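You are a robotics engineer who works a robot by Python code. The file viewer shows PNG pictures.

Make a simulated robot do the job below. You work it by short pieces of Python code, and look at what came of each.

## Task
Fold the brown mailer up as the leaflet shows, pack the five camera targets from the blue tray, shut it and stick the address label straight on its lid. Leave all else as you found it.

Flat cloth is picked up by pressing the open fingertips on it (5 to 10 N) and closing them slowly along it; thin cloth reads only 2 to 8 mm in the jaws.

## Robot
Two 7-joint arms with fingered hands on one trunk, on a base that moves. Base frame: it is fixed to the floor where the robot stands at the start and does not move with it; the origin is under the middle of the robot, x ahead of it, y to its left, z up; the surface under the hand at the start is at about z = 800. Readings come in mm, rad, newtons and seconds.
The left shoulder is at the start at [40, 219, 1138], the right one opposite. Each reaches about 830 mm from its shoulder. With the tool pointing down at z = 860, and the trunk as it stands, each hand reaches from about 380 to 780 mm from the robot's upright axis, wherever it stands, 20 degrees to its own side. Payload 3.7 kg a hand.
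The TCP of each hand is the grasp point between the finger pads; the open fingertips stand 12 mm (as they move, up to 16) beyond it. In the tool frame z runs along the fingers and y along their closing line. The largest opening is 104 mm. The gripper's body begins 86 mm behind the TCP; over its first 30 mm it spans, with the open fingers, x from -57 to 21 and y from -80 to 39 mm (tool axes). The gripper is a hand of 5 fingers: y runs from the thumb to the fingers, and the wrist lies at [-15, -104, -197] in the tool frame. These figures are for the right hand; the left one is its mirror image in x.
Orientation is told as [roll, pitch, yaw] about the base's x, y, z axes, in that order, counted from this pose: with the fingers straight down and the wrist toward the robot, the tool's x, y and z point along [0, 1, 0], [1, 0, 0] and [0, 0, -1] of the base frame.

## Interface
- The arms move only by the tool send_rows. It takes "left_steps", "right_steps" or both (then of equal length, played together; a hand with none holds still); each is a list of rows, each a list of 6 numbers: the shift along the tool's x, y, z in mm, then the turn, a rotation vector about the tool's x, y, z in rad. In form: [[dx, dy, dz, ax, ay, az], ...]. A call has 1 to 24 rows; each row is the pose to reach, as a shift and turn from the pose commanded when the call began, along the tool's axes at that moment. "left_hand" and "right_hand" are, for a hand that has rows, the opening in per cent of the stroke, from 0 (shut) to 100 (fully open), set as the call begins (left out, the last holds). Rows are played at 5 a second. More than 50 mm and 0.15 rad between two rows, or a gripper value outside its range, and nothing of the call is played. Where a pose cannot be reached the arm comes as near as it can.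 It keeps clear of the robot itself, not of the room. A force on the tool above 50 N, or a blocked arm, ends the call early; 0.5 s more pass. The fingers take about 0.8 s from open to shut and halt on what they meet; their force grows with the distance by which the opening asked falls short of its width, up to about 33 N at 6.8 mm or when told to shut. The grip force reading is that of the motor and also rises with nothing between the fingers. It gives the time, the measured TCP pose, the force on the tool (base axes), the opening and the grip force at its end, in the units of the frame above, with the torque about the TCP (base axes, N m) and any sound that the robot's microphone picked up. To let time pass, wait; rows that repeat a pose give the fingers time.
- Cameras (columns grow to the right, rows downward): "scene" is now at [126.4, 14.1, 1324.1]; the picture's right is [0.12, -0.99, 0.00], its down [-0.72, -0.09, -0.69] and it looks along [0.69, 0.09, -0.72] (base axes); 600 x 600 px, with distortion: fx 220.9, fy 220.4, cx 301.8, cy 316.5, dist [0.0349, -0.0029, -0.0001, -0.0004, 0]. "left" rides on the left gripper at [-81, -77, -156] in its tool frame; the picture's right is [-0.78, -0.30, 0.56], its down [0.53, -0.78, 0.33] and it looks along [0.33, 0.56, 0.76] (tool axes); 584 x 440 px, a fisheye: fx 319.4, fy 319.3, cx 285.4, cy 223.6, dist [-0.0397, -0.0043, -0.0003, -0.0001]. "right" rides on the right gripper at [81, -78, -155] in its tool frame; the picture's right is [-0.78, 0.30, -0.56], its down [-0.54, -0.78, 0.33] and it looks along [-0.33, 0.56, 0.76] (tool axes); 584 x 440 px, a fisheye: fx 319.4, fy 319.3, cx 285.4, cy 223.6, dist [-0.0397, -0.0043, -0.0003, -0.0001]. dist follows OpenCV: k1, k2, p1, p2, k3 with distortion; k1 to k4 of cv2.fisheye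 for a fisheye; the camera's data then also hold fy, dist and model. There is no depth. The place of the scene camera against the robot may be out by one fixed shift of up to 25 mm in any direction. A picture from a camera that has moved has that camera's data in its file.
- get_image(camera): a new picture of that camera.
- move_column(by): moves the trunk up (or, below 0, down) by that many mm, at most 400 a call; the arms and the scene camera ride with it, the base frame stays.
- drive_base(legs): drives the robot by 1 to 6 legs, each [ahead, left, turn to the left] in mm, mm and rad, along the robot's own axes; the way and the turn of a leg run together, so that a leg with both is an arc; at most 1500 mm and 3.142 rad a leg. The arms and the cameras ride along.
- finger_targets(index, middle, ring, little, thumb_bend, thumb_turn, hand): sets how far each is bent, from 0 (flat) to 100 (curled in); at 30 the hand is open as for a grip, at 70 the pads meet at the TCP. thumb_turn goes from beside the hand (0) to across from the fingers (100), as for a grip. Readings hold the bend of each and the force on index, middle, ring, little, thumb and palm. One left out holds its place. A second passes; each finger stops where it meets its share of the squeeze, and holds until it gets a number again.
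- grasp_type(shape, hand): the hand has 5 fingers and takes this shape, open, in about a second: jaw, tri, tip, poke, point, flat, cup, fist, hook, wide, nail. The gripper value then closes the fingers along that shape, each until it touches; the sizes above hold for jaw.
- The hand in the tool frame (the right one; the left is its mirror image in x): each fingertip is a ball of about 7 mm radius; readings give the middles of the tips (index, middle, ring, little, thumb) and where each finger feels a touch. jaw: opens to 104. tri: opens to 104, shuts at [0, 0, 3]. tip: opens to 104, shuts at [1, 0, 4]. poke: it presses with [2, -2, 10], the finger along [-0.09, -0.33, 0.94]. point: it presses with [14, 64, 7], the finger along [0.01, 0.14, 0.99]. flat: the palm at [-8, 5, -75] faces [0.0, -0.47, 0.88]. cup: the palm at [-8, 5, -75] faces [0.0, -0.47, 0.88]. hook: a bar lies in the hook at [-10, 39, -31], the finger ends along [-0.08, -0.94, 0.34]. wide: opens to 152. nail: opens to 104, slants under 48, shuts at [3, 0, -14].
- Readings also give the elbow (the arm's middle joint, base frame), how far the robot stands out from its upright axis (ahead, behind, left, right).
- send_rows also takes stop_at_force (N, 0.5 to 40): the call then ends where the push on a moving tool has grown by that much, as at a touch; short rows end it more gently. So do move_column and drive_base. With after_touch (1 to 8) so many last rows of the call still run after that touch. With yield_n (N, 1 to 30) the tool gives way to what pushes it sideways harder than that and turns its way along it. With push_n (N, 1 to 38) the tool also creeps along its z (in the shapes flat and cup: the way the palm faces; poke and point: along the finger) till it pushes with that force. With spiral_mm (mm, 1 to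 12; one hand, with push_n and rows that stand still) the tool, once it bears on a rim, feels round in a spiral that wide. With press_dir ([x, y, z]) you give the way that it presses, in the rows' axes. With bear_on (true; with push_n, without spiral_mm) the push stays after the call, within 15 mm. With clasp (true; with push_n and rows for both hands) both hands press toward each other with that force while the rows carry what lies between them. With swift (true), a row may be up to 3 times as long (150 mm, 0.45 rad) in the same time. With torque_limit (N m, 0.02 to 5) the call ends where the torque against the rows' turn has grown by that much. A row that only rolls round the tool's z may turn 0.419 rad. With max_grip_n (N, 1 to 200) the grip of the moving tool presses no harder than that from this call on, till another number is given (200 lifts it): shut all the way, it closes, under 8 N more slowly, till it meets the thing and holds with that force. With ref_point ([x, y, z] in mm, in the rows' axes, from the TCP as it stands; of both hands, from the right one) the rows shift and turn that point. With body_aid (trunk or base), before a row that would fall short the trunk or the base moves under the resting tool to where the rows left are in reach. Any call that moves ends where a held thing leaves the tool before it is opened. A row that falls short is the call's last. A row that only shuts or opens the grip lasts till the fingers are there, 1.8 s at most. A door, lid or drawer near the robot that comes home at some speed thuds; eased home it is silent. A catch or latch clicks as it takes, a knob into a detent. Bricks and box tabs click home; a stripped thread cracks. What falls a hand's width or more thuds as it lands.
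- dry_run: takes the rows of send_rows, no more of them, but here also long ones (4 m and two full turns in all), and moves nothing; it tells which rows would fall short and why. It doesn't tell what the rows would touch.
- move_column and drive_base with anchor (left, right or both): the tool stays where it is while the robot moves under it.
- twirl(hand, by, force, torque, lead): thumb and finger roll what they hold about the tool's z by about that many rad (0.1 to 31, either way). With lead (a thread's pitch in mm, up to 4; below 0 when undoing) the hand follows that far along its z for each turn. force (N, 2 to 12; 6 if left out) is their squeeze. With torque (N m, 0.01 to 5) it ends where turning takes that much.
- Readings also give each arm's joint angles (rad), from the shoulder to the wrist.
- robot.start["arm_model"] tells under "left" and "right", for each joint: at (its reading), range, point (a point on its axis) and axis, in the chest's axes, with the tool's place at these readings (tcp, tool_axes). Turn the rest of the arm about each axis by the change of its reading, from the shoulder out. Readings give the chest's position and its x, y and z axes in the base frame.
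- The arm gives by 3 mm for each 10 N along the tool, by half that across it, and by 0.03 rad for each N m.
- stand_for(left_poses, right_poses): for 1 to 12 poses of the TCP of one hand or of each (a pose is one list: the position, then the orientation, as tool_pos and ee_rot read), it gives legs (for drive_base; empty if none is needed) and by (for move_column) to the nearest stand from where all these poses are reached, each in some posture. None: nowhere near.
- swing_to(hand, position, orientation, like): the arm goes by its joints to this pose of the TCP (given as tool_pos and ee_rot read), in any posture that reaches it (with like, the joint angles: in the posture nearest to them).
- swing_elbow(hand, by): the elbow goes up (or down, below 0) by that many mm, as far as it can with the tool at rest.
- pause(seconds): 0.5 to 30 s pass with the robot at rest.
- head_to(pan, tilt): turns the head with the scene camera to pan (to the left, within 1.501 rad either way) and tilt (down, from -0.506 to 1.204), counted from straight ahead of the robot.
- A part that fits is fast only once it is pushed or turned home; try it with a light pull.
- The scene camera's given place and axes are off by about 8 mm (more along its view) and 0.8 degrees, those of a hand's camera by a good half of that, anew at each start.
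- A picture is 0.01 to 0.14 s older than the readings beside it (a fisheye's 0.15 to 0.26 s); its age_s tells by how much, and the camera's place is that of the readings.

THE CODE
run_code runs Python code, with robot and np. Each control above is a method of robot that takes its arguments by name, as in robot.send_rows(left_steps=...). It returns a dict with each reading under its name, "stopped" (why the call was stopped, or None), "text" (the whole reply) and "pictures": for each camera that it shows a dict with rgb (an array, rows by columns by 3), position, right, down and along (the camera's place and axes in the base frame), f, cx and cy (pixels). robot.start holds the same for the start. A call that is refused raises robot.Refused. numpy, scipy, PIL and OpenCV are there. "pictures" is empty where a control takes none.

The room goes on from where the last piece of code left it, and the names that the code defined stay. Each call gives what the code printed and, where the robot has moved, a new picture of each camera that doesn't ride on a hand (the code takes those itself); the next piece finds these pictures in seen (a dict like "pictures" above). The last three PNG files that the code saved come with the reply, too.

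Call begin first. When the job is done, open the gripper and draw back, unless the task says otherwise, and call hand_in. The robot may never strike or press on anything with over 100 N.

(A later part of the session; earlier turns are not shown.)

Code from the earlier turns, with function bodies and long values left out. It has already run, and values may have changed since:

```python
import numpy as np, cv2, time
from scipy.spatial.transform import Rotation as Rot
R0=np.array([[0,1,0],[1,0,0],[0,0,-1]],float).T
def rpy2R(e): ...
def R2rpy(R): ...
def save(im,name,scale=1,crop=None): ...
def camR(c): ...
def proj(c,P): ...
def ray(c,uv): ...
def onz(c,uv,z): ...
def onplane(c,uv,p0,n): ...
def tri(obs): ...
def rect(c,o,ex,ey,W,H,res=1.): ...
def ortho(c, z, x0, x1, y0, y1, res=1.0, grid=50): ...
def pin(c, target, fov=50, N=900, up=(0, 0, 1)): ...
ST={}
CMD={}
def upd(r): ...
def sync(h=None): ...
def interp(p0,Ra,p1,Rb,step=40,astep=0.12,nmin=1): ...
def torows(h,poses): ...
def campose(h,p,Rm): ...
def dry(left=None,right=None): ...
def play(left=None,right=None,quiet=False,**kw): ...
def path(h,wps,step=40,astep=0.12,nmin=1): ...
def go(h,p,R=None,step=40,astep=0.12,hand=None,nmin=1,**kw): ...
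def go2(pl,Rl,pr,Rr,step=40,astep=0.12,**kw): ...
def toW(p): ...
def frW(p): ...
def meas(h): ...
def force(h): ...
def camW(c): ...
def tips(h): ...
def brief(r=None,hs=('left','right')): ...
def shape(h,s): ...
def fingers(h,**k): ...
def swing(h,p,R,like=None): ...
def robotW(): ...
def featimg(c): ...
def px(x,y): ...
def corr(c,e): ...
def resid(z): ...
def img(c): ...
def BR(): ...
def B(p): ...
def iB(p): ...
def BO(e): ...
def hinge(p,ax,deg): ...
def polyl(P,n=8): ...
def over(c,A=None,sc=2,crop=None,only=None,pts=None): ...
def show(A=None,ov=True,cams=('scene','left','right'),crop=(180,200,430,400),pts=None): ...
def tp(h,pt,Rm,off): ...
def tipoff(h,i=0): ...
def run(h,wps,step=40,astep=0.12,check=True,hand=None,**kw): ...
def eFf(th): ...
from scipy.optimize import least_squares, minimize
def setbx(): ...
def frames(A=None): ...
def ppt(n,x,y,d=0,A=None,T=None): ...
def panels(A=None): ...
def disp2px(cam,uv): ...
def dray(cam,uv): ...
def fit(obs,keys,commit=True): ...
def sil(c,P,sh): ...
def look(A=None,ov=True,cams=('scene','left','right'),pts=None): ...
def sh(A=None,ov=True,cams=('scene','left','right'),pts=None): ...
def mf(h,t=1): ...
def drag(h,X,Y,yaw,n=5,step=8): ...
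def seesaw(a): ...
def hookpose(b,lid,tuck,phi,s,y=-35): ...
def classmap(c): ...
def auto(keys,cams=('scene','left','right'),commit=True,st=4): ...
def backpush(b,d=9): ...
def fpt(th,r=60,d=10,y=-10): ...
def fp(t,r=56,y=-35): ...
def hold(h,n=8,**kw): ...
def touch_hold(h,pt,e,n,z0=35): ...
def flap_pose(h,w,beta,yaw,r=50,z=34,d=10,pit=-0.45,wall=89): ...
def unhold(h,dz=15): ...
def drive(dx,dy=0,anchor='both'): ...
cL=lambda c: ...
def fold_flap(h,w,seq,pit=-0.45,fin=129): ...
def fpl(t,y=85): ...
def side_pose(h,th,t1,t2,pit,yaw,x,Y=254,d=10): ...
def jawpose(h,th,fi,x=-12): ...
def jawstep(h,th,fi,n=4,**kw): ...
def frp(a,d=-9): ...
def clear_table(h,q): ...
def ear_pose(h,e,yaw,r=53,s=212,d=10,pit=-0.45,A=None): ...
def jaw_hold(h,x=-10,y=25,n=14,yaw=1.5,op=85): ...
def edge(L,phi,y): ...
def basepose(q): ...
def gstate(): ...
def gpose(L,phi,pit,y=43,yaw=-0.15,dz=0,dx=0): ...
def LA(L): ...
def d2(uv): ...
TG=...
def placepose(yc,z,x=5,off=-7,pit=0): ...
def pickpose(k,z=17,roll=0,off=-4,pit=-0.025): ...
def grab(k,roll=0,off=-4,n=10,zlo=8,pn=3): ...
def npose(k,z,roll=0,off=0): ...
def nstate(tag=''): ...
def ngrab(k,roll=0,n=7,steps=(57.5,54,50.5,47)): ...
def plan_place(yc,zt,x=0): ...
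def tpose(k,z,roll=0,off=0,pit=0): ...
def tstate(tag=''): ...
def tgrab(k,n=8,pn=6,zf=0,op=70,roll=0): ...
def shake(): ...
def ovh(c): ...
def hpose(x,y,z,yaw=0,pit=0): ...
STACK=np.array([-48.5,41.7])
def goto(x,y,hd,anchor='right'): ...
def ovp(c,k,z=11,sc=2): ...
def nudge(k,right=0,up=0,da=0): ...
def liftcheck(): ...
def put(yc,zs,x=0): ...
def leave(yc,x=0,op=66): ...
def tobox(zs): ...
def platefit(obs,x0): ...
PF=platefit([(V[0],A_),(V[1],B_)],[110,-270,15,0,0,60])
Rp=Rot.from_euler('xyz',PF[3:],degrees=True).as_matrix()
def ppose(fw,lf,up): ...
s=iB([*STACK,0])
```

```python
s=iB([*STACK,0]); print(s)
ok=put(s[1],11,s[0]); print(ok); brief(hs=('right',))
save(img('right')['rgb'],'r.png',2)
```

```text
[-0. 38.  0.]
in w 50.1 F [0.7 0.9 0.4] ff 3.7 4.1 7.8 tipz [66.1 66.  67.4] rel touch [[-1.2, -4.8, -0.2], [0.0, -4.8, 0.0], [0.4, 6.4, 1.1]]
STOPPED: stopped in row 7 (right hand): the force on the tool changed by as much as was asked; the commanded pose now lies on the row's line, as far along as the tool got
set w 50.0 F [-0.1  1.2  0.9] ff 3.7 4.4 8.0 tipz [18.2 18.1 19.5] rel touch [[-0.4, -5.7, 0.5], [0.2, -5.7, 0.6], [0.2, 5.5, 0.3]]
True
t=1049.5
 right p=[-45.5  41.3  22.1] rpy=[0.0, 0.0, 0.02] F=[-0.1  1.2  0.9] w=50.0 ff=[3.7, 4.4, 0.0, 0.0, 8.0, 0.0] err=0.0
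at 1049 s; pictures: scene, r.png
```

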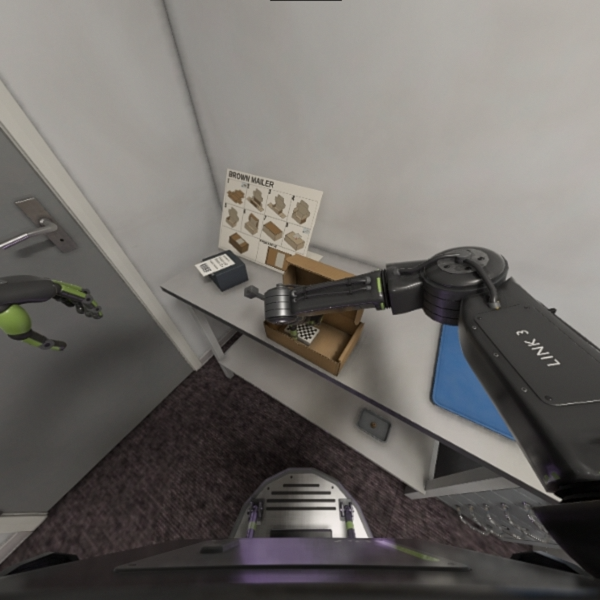

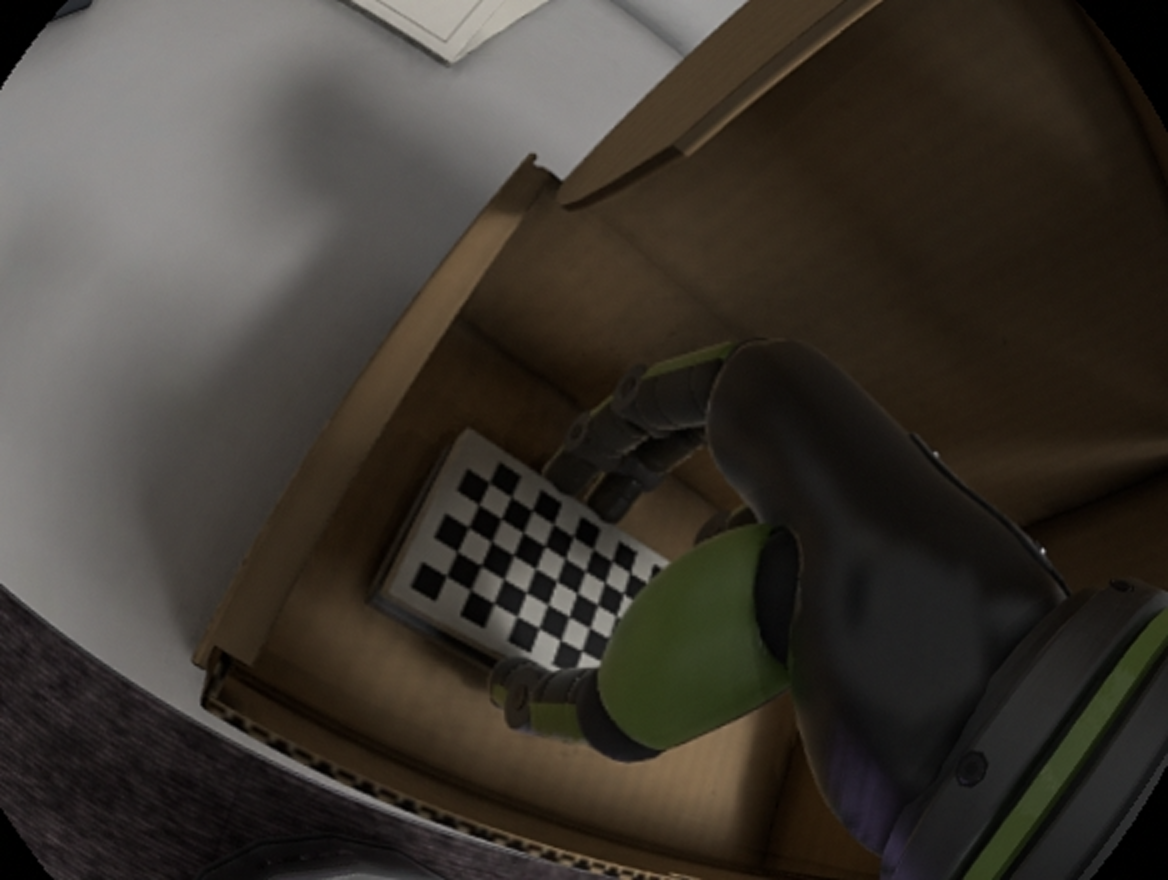

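```python
leave(s[1],s[0]); a=img('right')
run('right',[hpose(-55,-165,102,0,-0.08),hpose(-20,-215,96,0,-0.05),hpose(20,-240,80)],step=25,quiet=True)
save(a['rgb'],'r.png',2)
print(robotW(), ST['trunk travel left (down, up)'])
box=[hpose(-30,-205,96,0,-0.05),hpose(-55,-165,99,0,-0.08),hpose(-55,38,99,0,-0.08),hpose(0,38,66),hpose(0,38,25)]
for k in ('dot','aru','col'):
    x,y,a_=TG[k]
    print(k,dry(right=[tpose(k,60),tpose(k,8)]).split('\n')[0][:400])
    r=robot.stand_for(right_poses=[basepose(q) for q in box+[tpose(k,60),tpose(k,8)]]); print('   ',r['text'][:400])
```

```text
[-480.8 -244.8    0.6] [-388.0, 83.0]
dot every row is in reach
    legs: []
by: 0.0
aru right hand would fall short: row 1, 2 (row 1: the arm is stretched; short by 33.0 mm and 0.157 rad; no clear posture reaches the last pose from here; it does with the base 71.0 mm ahead and -71.0 to the left and the trunk moved by -150.0; with body_aid the robot looks for a place from which the rows are in reach)
    legs: [[0.0, -150.0, 0.0], [0.0, 0.0, 0.524]]
by: -200.0
col right hand would fall short: row 1, 2 (row 1: the arm is stretched; short by 41.0 mm and 0.14 rad; no clear posture reaches the last pose from here; it does with the base 71.0 mm ahead and -71.0 to the left and the trunk moved by -150.0; with body_aid the robot looks for a place from which the rows are in reach)
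    legs: [[0.0, -150.0, 0.0], [0.0, 0.0, 0.524]]
by: -200.0
at 1060 s; pictures: scene, r.png
```

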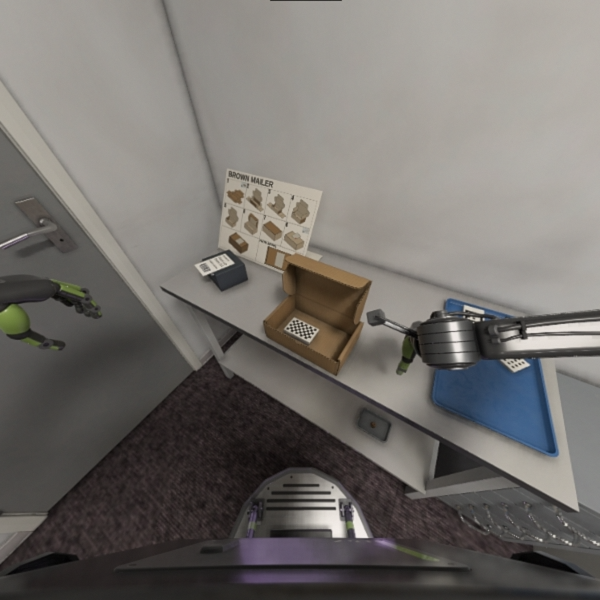

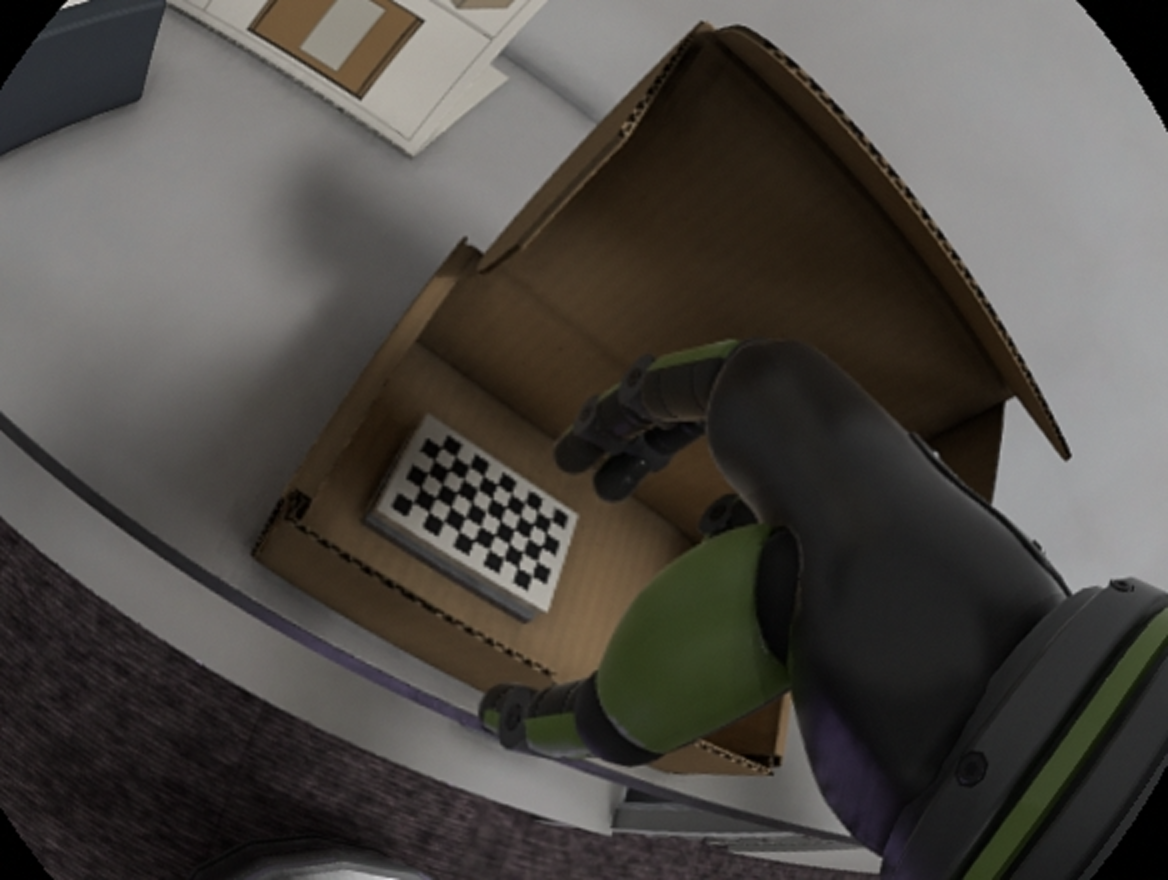

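```python
run('right',[tpose('dot',85),tpose('dot',40)],step=30,hand=68,quiet=True); upd(robot.pause(seconds=0.6)); brief(hs=('right',))
c=img('right'); save(ovp(c,'dot'),'a.png'); save(c['rgb'],'r.png',2)
```

```text
t=1063.9
 right p=[ 190.1 -462.    44. ] rpy=[0.0, -0.0, -0.61] F=[-0.8 -1.   0. ] w=71.8 ff=[0.0, 0.0, 0.0, 0.0, 0.1, 0.1] err=0.8
at 1064 s; pictures: scene, a.png, r.png
```

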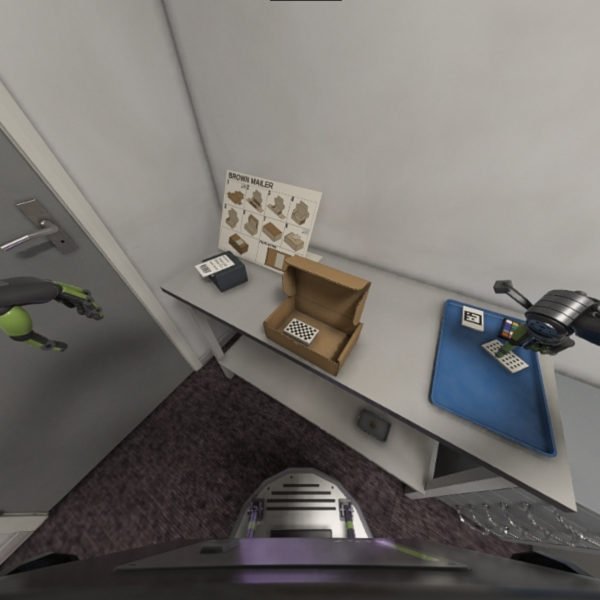

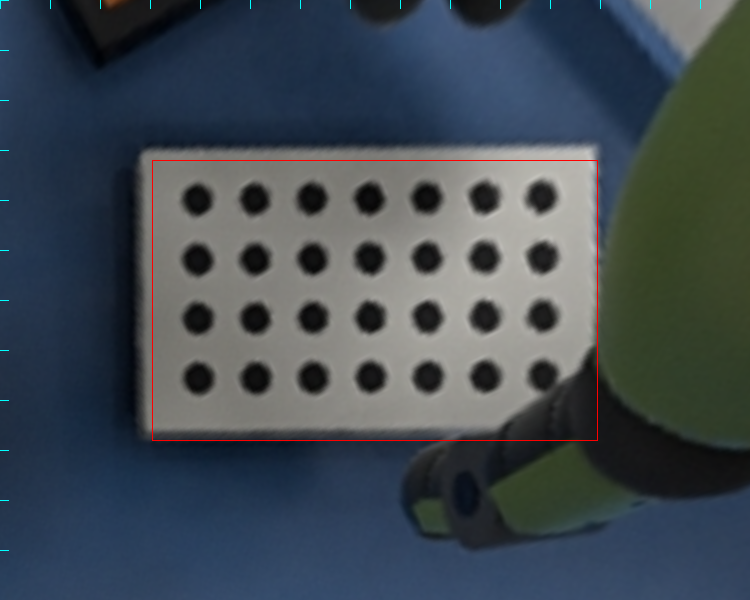

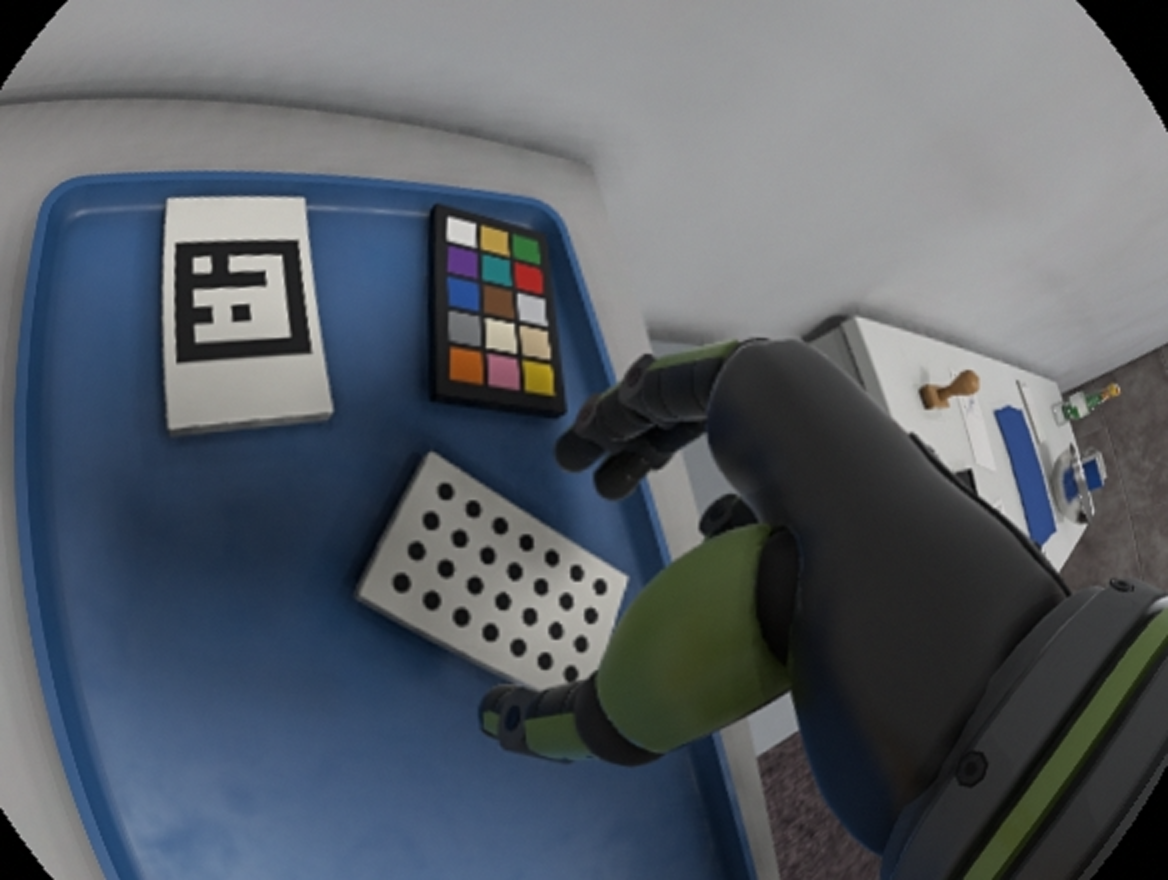

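```python
save(ortho(c,16,-60,370,-570,-280,0.5),'a.png')
nudge('dot',-1,2.3,0.2)
if tgrab('dot',8,6,3,68):
    sync('right'); go('right',CMD['right'][0]+[0,0,8],step=2,quiet=True); upd(robot.pause(seconds=0.6)); tstate('up')
save(ovh(img('right')),'r.png',2)
```

```text
STOPPED: stopped in row 9 (right hand): the force on the tool changed by as much as was asked; the commanded pose now lies on the row's line, as far along as the tool got
down w 72.0 F [ 0.4 -0.2  6.6] ff 0.0 3.9 3.0 tipz [10.9 10.1 12.2] rel touch [None, [-3.5, 1.0, 7.8], [4.7, -5.0, 8.9]]
shut w 50.1 F [0.2 0.6 7.4] ff 5.4 6.0 10.8 tipz [ 9.8  9.7 10.9] rel touch [[0.8, -3.8, 1.9], [-0.6, -4.6, 3.4], [1.1, 3.8, 3.6]]
up w 49.6 F [-0.1 -1.1 -0.9] ff 4.0 3.7 7.5 tipz [13.7 13.6 14.8] rel touch [[0.5, -5.0, -0.3], [0.6, -5.4, -0.5], [0.2, 4.7, 0.6]]
at 1072 s; pictures: scene, a.png, r.png
```

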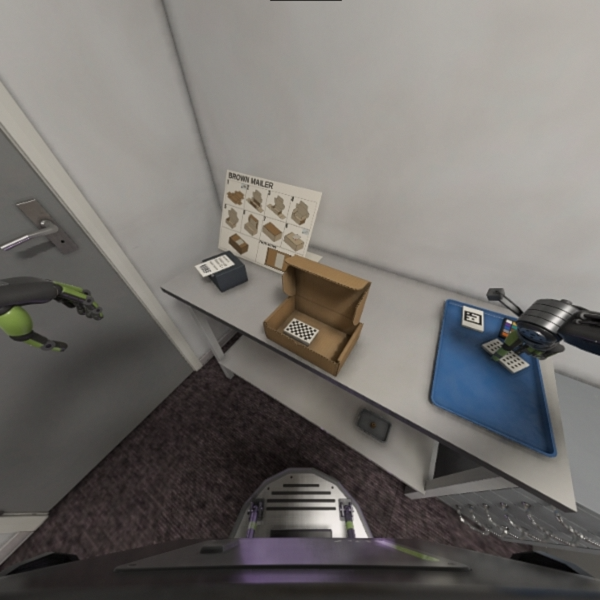

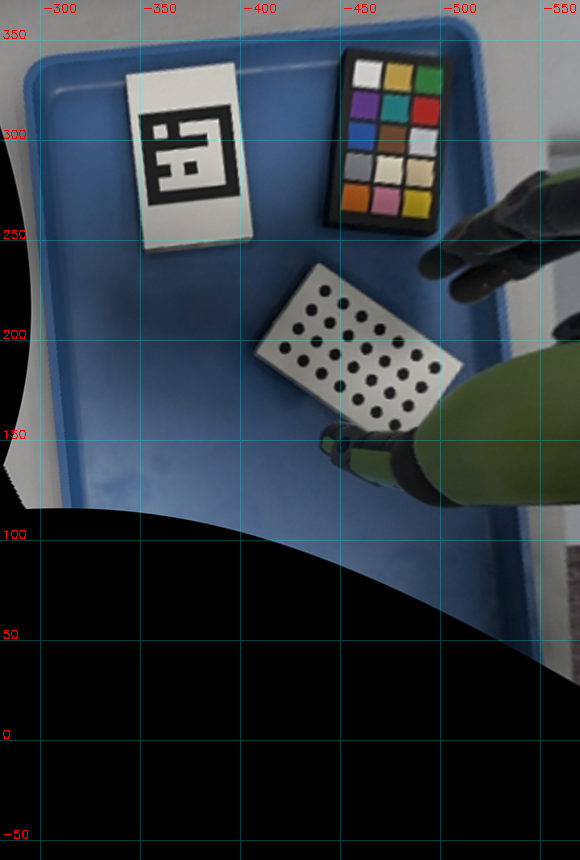

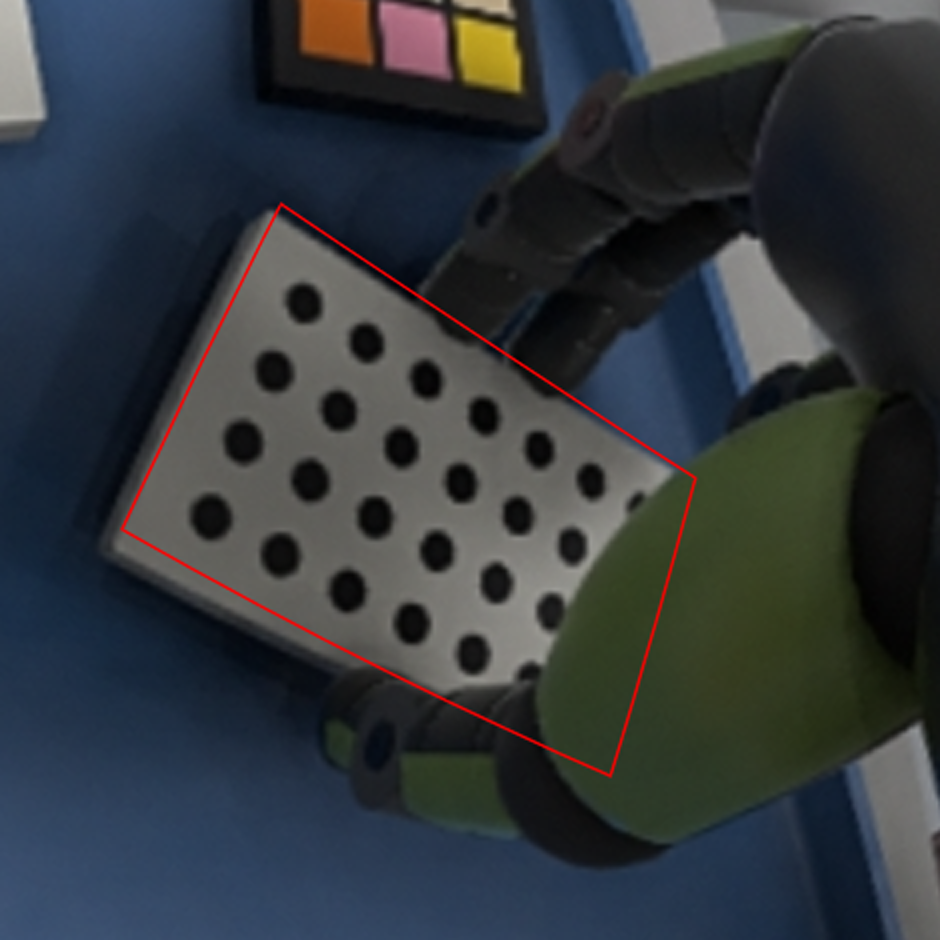

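```python
def yrim(x): return -313.5+0.09*(x-120)
def lean(x,side=-1,up=0,out=0,tilt=None):
    """side -1: inside the tray (left end on the rim); +1: on the table (right end on the rim). up: along the plate normal, from its top face"""
    t=np.radians(tilt or (9.2 if side<0 else 11.3)); a=np.radians(5.2); v=np.array([-np.sin(a),np.cos(a),0])
    Rl=Rot.from_euler('xyz',[-side*t,0,a]).as_matrix()
    c=np.array([x,yrim(x),(3 if side<0 else 0)+45*np.sin(t)+8*np.cos(t)])+side*(35.5+out)*v
    return tp('right',c+Rl@[0,0,up],Rl@R0,[0,-0.6,3.6])
run('right',[tpose('dot',19),tp('right',[140,-430,20],rpy2R([0,0,-0.2]),[0,-0.6,3.6]),lean(100,-1,7,25),lean(100,-1,7)],step=10,astep=0.06,quiet=True); tstate('over')
if not ST['stopped']:
    run('right',[lean(100,-1,-2)],step=1,stop_at_force=1.2,quiet=True,check=False); tstate('set'); print(tips('right')[[0,1,4]].round(1))
save(img('right')['rgb'],'r.png',2)
```

```text
over w 49.8 F [0.6 0.3 0.9] ff 4.2 3.7 7.6 tipz [23.9 21.  23.7] rel touch [[-0.5, -4.8, 0.3], [1.4, -6.2, 0.4], [-0.6, 5.5, 0.6]]
STOPPED: stopped in row 9 (right hand): the force on the tool changed by as much as was asked; the commanded pose now lies on the row's line, as far along as the tool got
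set w 49.9 F [-0.2 -1.  -0.5] ff 4.2 3.9 8.1 tipz [18.7 15.7 18.6] rel touch [[0.1, -4.4, -0.4], [0.8, -5.3, -0.2], [0.2, 4.3, 0.8]]
[[ 132.7 -339.5   18.7]
 [ 135.  -357.2   15.7]
 [  68.  -354.5   18.6]]
at 1078 s; pictures: scene, r.png
```

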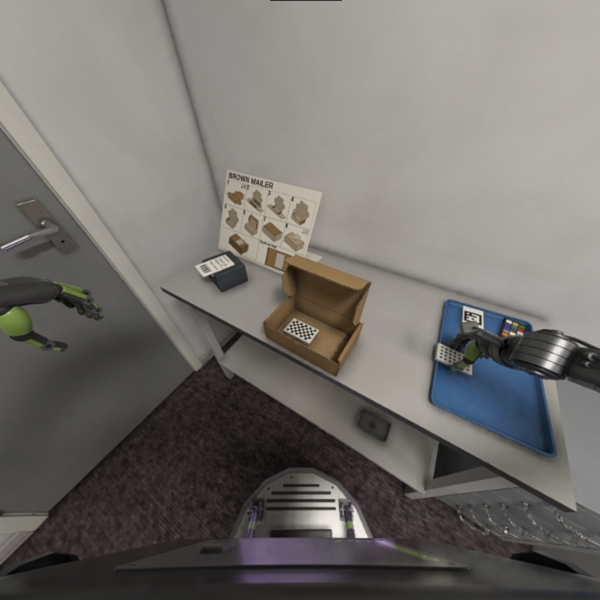

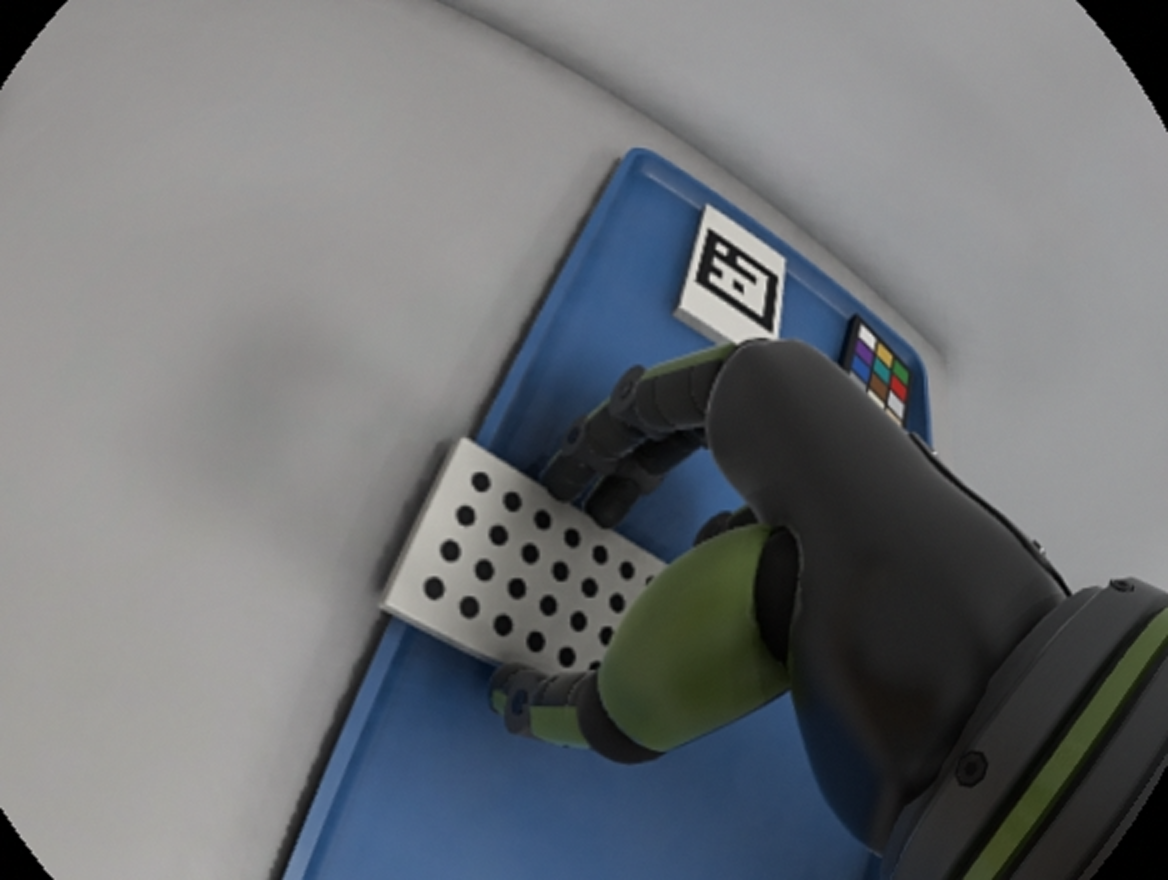

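```python
def platehand(c,uvs):
    """plate top corners (FL,FR,NR,NL; None if hidden) -> pose relative to the grip"""
    p,Rm=meas('right'); Rq=Rm@R0.T; o=p+Rm@[0,-0.6,3.6]
    L=np.array([[28,44.5,0],[28,-44.5,0],[-28,-44.5,0],[-28,44.5,0]])
    def res(z):
        P=o+(z[:3]+L@Rot.from_euler('xyz',z[3:],degrees=True).as_matrix().T)@Rq.T; r=[]
        for i,uv in enumerate(uvs):
            if uv is not None: r+=list(proj(c,P[i])-d2(uv))
        return np.r_[r,z*0.02]
    print(least_squares(res,np.zeros(6)).x.round(1))
def deepen(x,side=-1,d=-4):
    play(right=[CMD['right']]*4,right_hand=60,quiet=True); a=ovh(img('right'))
    run('right',[lean(x,side,d)],step=1,stop_at_force=2.5,quiet=True,check=False); tstate('deep')
    play(right=[CMD['right']]*7,right_hand=25,max_grip_n=8,quiet=True); tstate('shut'); b=ovh(img('right'))
    sync('right'); go('right',CMD['right'][0]+[0,0,10],step=2.5,quiet=True); upd(robot.pause(seconds=0.6)); tstate('up')
    save(np.hstack([a,b,ovh(img('right'))]),'r.png',1)
deepen(100)
```

```text
deep w 63.2 F [ 0.4 -0.4  0.7] ff 0.1 0.1 0.1 tipz [14.  10.7 14.2] rel touch [[0.1, -12.5, 0.0], [0.4, -12.8, -0.2], [-0.5, 7.9, 1.3]]
shut w 50.2 F [-0.4 -0.6 -0.1] ff 4.1 4.0 8.2 tipz [13.9 11.6 14. ] rel touch [[-0.7, -5.2, -0.7], [-0.4, -4.4, 0.0], [0.0, 6.1, 0.4]]
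up w 50.2 F [-0.3  0.1 -0.7] ff 4.0 4.0 8.1 tipz [24.3 22.  24.4] rel touch [[-0.9, -5.1, 0.2], [-0.4, -3.8, 0.7], [-0.1, 6.4, -0.2]]
at 1085 s; pictures: scene, r.png
```

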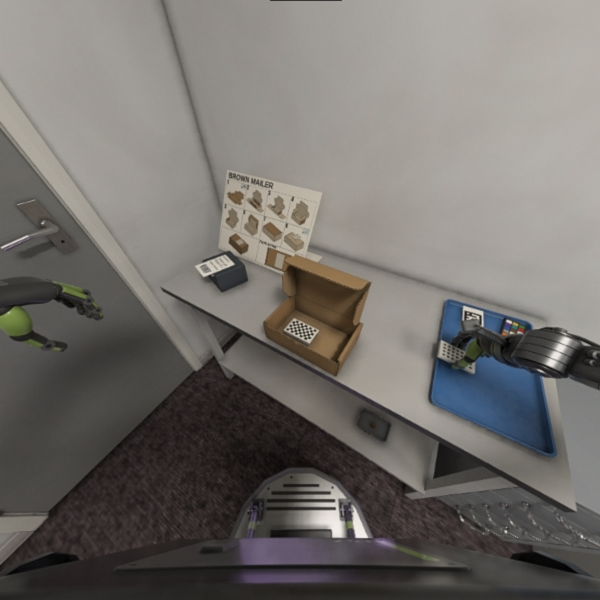

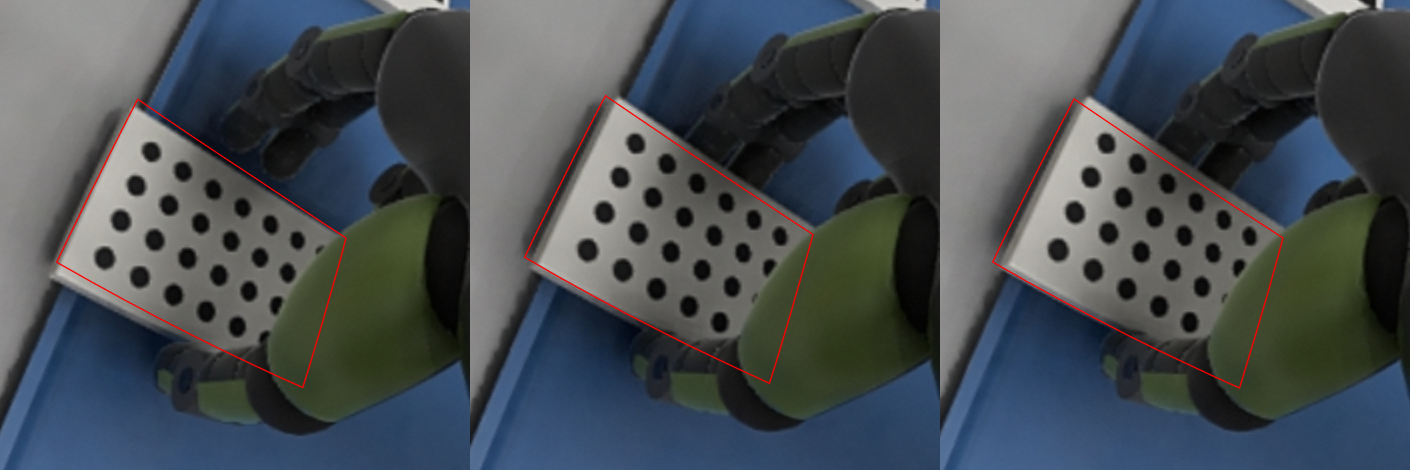

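```python
def carry(zs):
    p=CMD['right'][0]
    run('right',[tp('right',[p[0],p[1]+5,34],rpy2R([0,0,0.09]),[0,-0.6,3.6]),tp('right',[50,-270,34],rpy2R([0,0,0.05]),[0,-0.6,3.6]),hpose(15,-225,34)],step=12,astep=0.06,quiet=True); tstate('beside')
    if ST['stopped']: return
    s=iB([*STACK,0])
    if put(s[1],zs,s[0]):
        a=img('right'); print(tips('right')[[0,1,4],2])
        if tips('right')[[0,1,4],2].mean()<zs+9.5:
            leave(s[1],s[0]); save(np.hstack([a['rgb'],img('right')['rgb']]),'r.png',1.3)
            run('right',[hpose(-55,-165,102,0,-0.08),hpose(-20,-215,96,0,-0.05),hpose(20,-240,80)],step=25,quiet=True)
        else: save(a['rgb'],'r.png',2)
carry(19)
```

```text
beside w 50.8 F [-0.6  0.2 -1.2] ff 3.7 4.3 8.2 tipz [34.9 35.4 35.8] rel touch [[1.0, -5.0, 0.0], [1.1, -5.2, 0.6], [0.2, 5.4, 0.2]]
in w 50.3 F [ 0.2  0.2 -1.1] ff 4.3 3.7 7.9 tipz [66.  66.  67.2] rel touch [[-0.3, -4.3, 0.6], [0.6, -4.4, 0.0], [0.4, 5.8, 0.5]]
set w 50.2 F [-0.6 -0.4  0.1] ff 3.9 4.8 7.9 tipz [23.6 23.6 24.8] rel touch [[0.2, -5.1, 1.5], [0.4, -5.1, 0.7], [0.2, 6.2, 0.6]]
[23.6 23.6 24.8]
at 1112 s; pictures: scene, r.png
```

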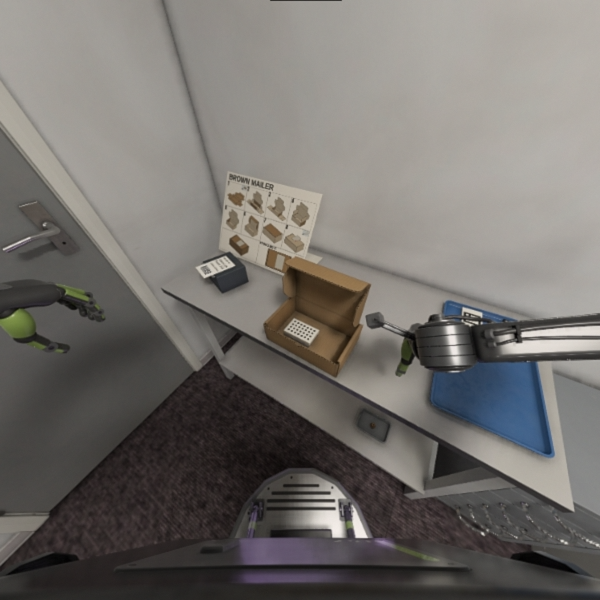

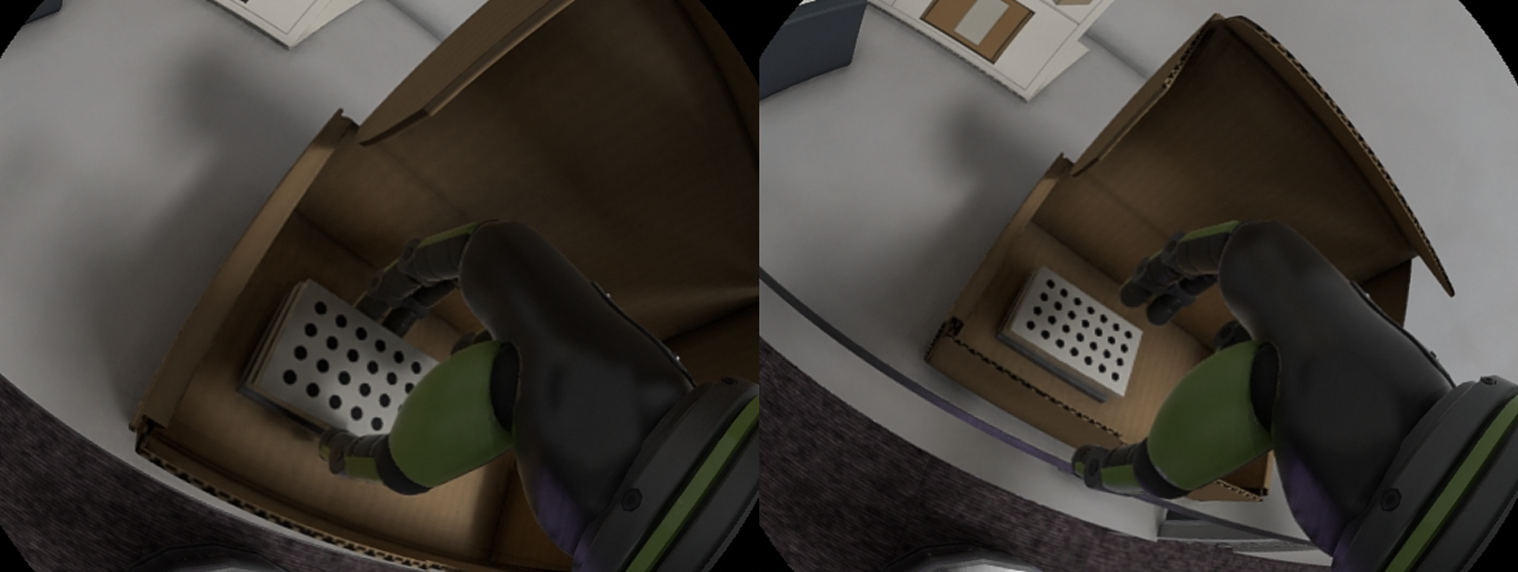

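```python
run('right',[tp('right',[130,-330,90],rpy2R([0,0,0.9]),[0,-0.6,3.6])],step=30,quiet=True)
goto(-440,-300,50)
run('right',[tpose('aru',80),tpose('aru',42)],step=30,hand=68,quiet=True); upd(robot.pause(seconds=0.6)); brief(hs=('right',))
c=img('right'); save(np.hstack([ovp(c,'aru'),ovp(c,'col')]),'a.png'); save(c['rgb'],'r.png',2)
```

```text
drive None [-439. -300.] 50.0
t=1121.1
 right p=[ 293.8 -375.    45. ] rpy=[0.0, 0.0, 1.67] F=[-0.4  0.4  0.5] w=71.1 ff=[0.0, 0.0, 0.1, 0.1, 0.0, 0.1] err=1.1
at 1121 s; pictures: scene, a.png, r.png
```

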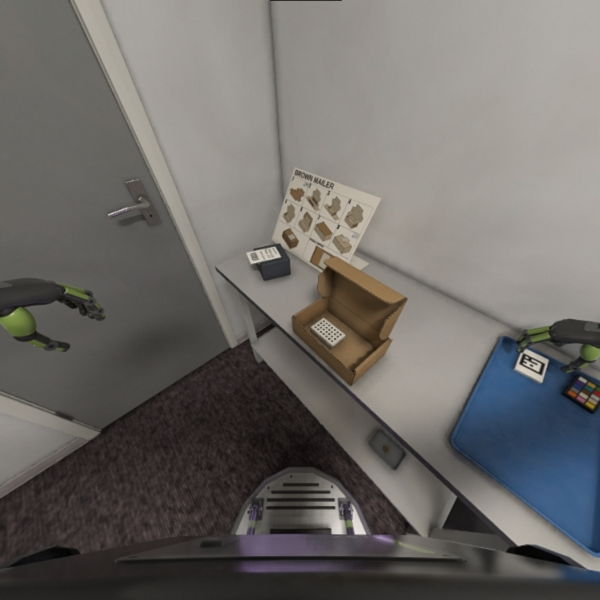

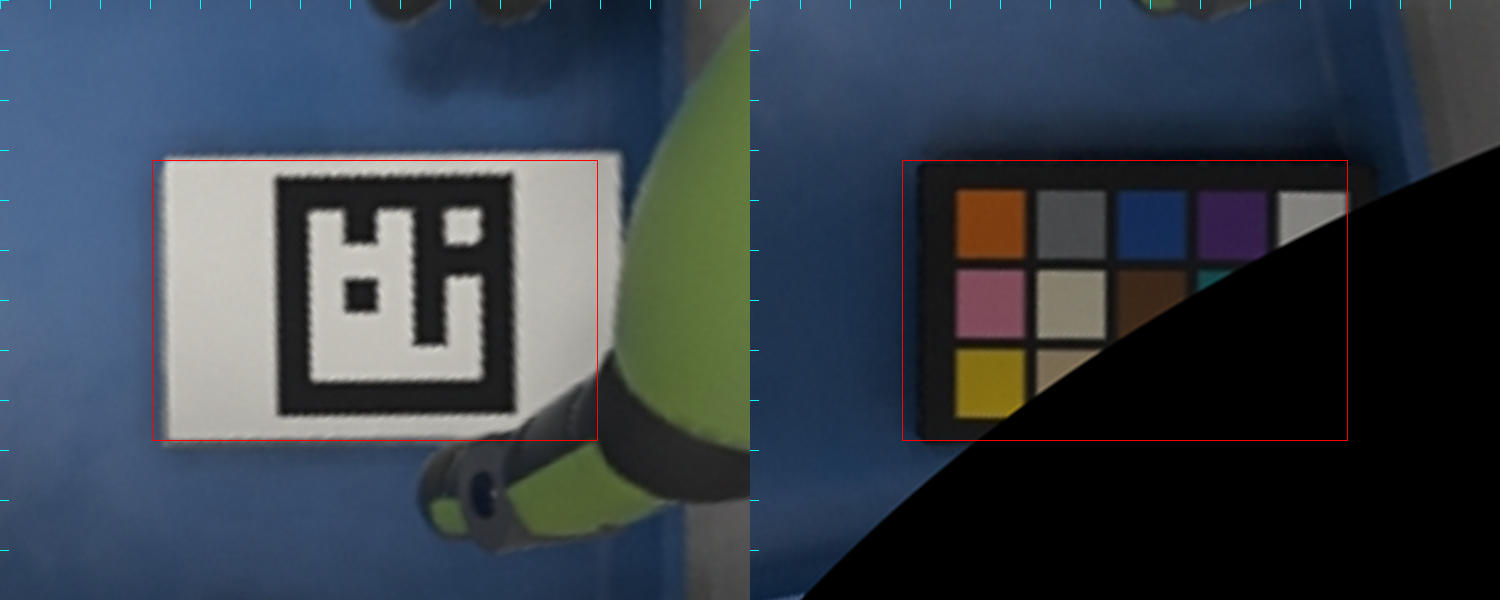

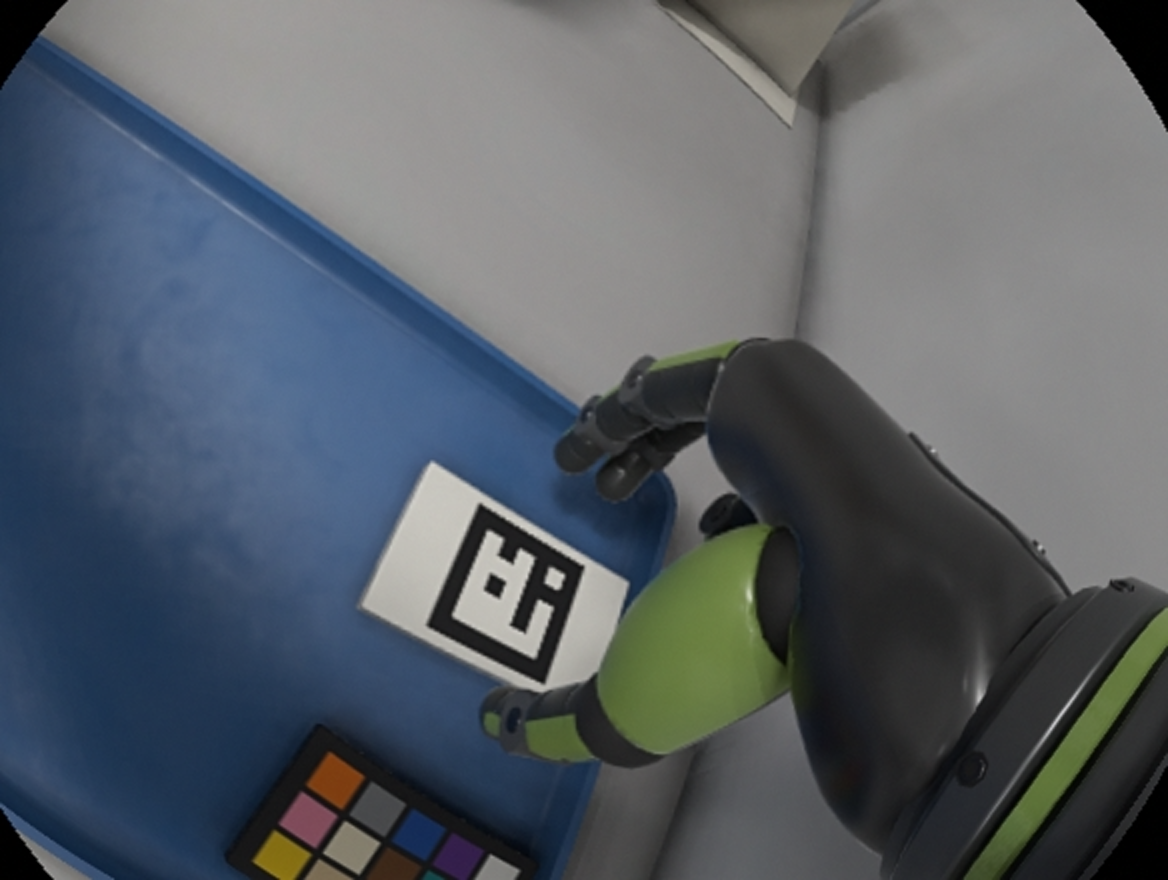

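```python
nudge('aru',3.5,0.8,0.5)
if tgrab('aru',8,6,3,68):
    sync('right'); go('right',CMD['right'][0]+[0,0,8],step=2,quiet=True); upd(robot.pause(seconds=0.6)); tstate('up')
save(ovh(img('right')),'r.png',2)
for x in (100,130,160,210):
    print(x,dry(right=[tp('right',[230,-400,20],rpy2R([0,0,1.5]),[0,-0.6,3.6]),tp('right',[x+20,-410,20],rpy2R([0,0,0.8]),[0,-0.6,3.6]),lean(x,-1,7,25),lean(x,-1,0),lean(x,-1,50)]).split('\n')[0][:300])
```

```text
STOPPED: stopped in row 9 (right hand): the force on the tool changed by as much as was asked; the commanded pose now lies on the row's line, as far along as the tool got
down w 70.2 F [0.1 0.8 6.1] ff 0.0 5.6 0.1 tipz [11.6 11.1 12.2] rel touch [None, [-1.6, 1.3, 8.5], None]
shut w 51.2 F [0.8 0.4 7.3] ff 9.7 4.0 8.4 tipz [11.3 11.4 12. ] rel touch [[2.0, -0.8, 5.4], [-1.0, -5.3, 0.9], [-0.1, 3.8, 2.2]]
up w 50.0 F [ 0.2 -0.5  0.2] ff 4.2 3.5 7.3 tipz [14.2 14.3 14.7] rel touch [[0.4, -5.0, 0.6], [-0.9, -5.2, 1.5], [-0.5, 6.9, 1.4]]
100 every row is in reach
130 every row is in reach
160 every row is in reach
210 every row is in reach
at 1130 s; pictures: scene, r.png
```

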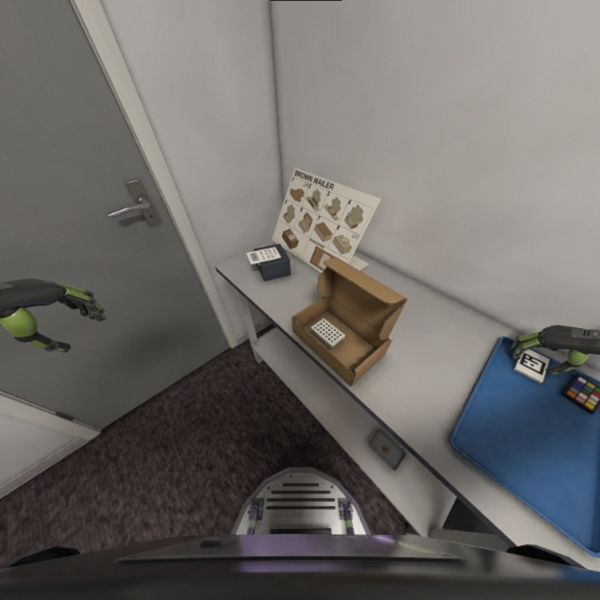

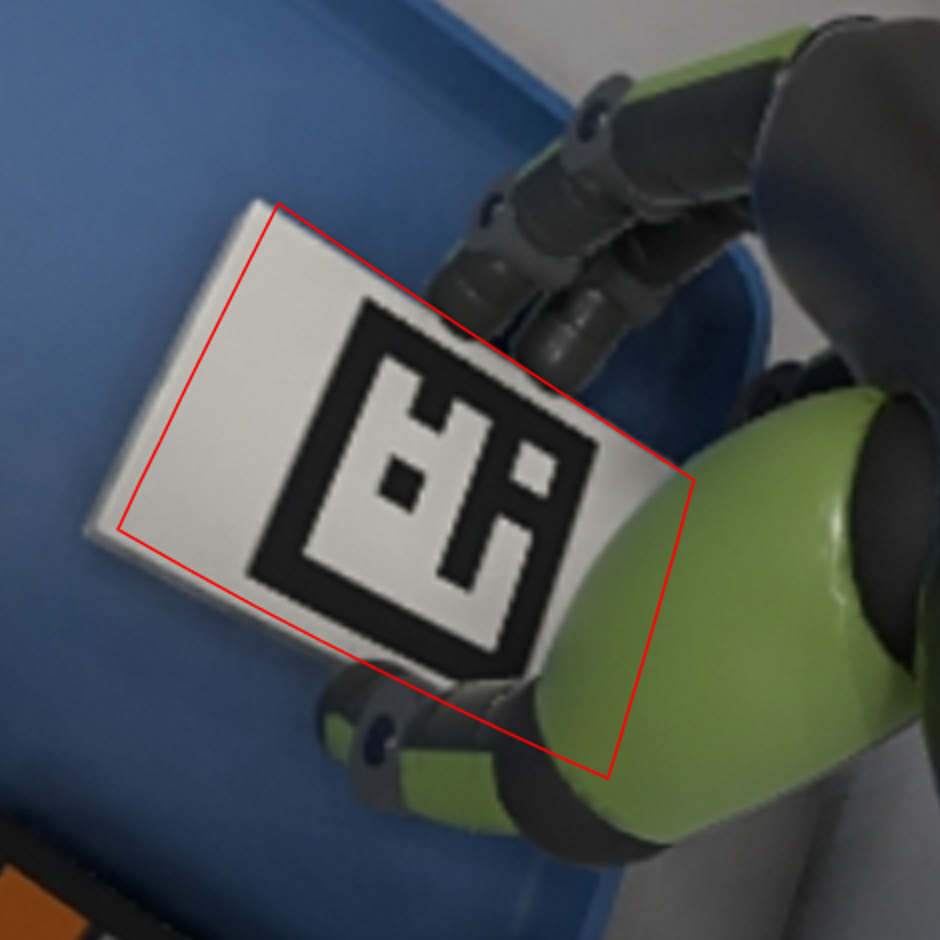

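```python
def tolean(x,via):
    run('right',via+[tp('right',[x+15,-410,17],rpy2R([0,0,0.5]),[0,-0.6,3.6]),lean(x,-1,5,25)],step=10,astep=0.06,quiet=True); tstate('near')
    if ST['stopped']: return False
    run('right',[lean(x,-1,6)],step=6,quiet=True); 
    if ST['stopped']: return False
    run('right',[lean(x,-1,-0.5)],step=1.5,stop_at_force=2.5,quiet=True,check=False); tstate('set')
    play(right=[CMD['right']]*4,right_hand=66,quiet=True); save(img('right')['rgb'],'r.png',2)
    run('right',[lean(x,-1,45)],step=12,quiet=True); return True
tolean(100,[tp('right',[215,-390,16],rpy2R([0,0,1.6]),[0,-0.6,3.6])])
```

```text
near w 41.2 F [-1.  -0.4 -0.2] ff 3.2 3.1 7.5 tipz [20.5 16.6 20.8] rel touch [[-0.2, -4.6, 1.9], [-0.3, -4.7, 0.2], [-4.7, -2.0, 9.3]]
STOPPED: stopped in row 2 (right hand): the held thing left the tool; the commanded pose is now the measured one
set w 24.3 F [-0.  -0.2  0. ] ff 0.1 0.1 0.0 tipz [22.7 19.4 22.1] rel touch [[-0.2, 3.7, 3.1], [0.3, 3.5, 0.5], [-5.6, -19.3, 8.8]]
at 1143 s; pictures: scene, r.png
```

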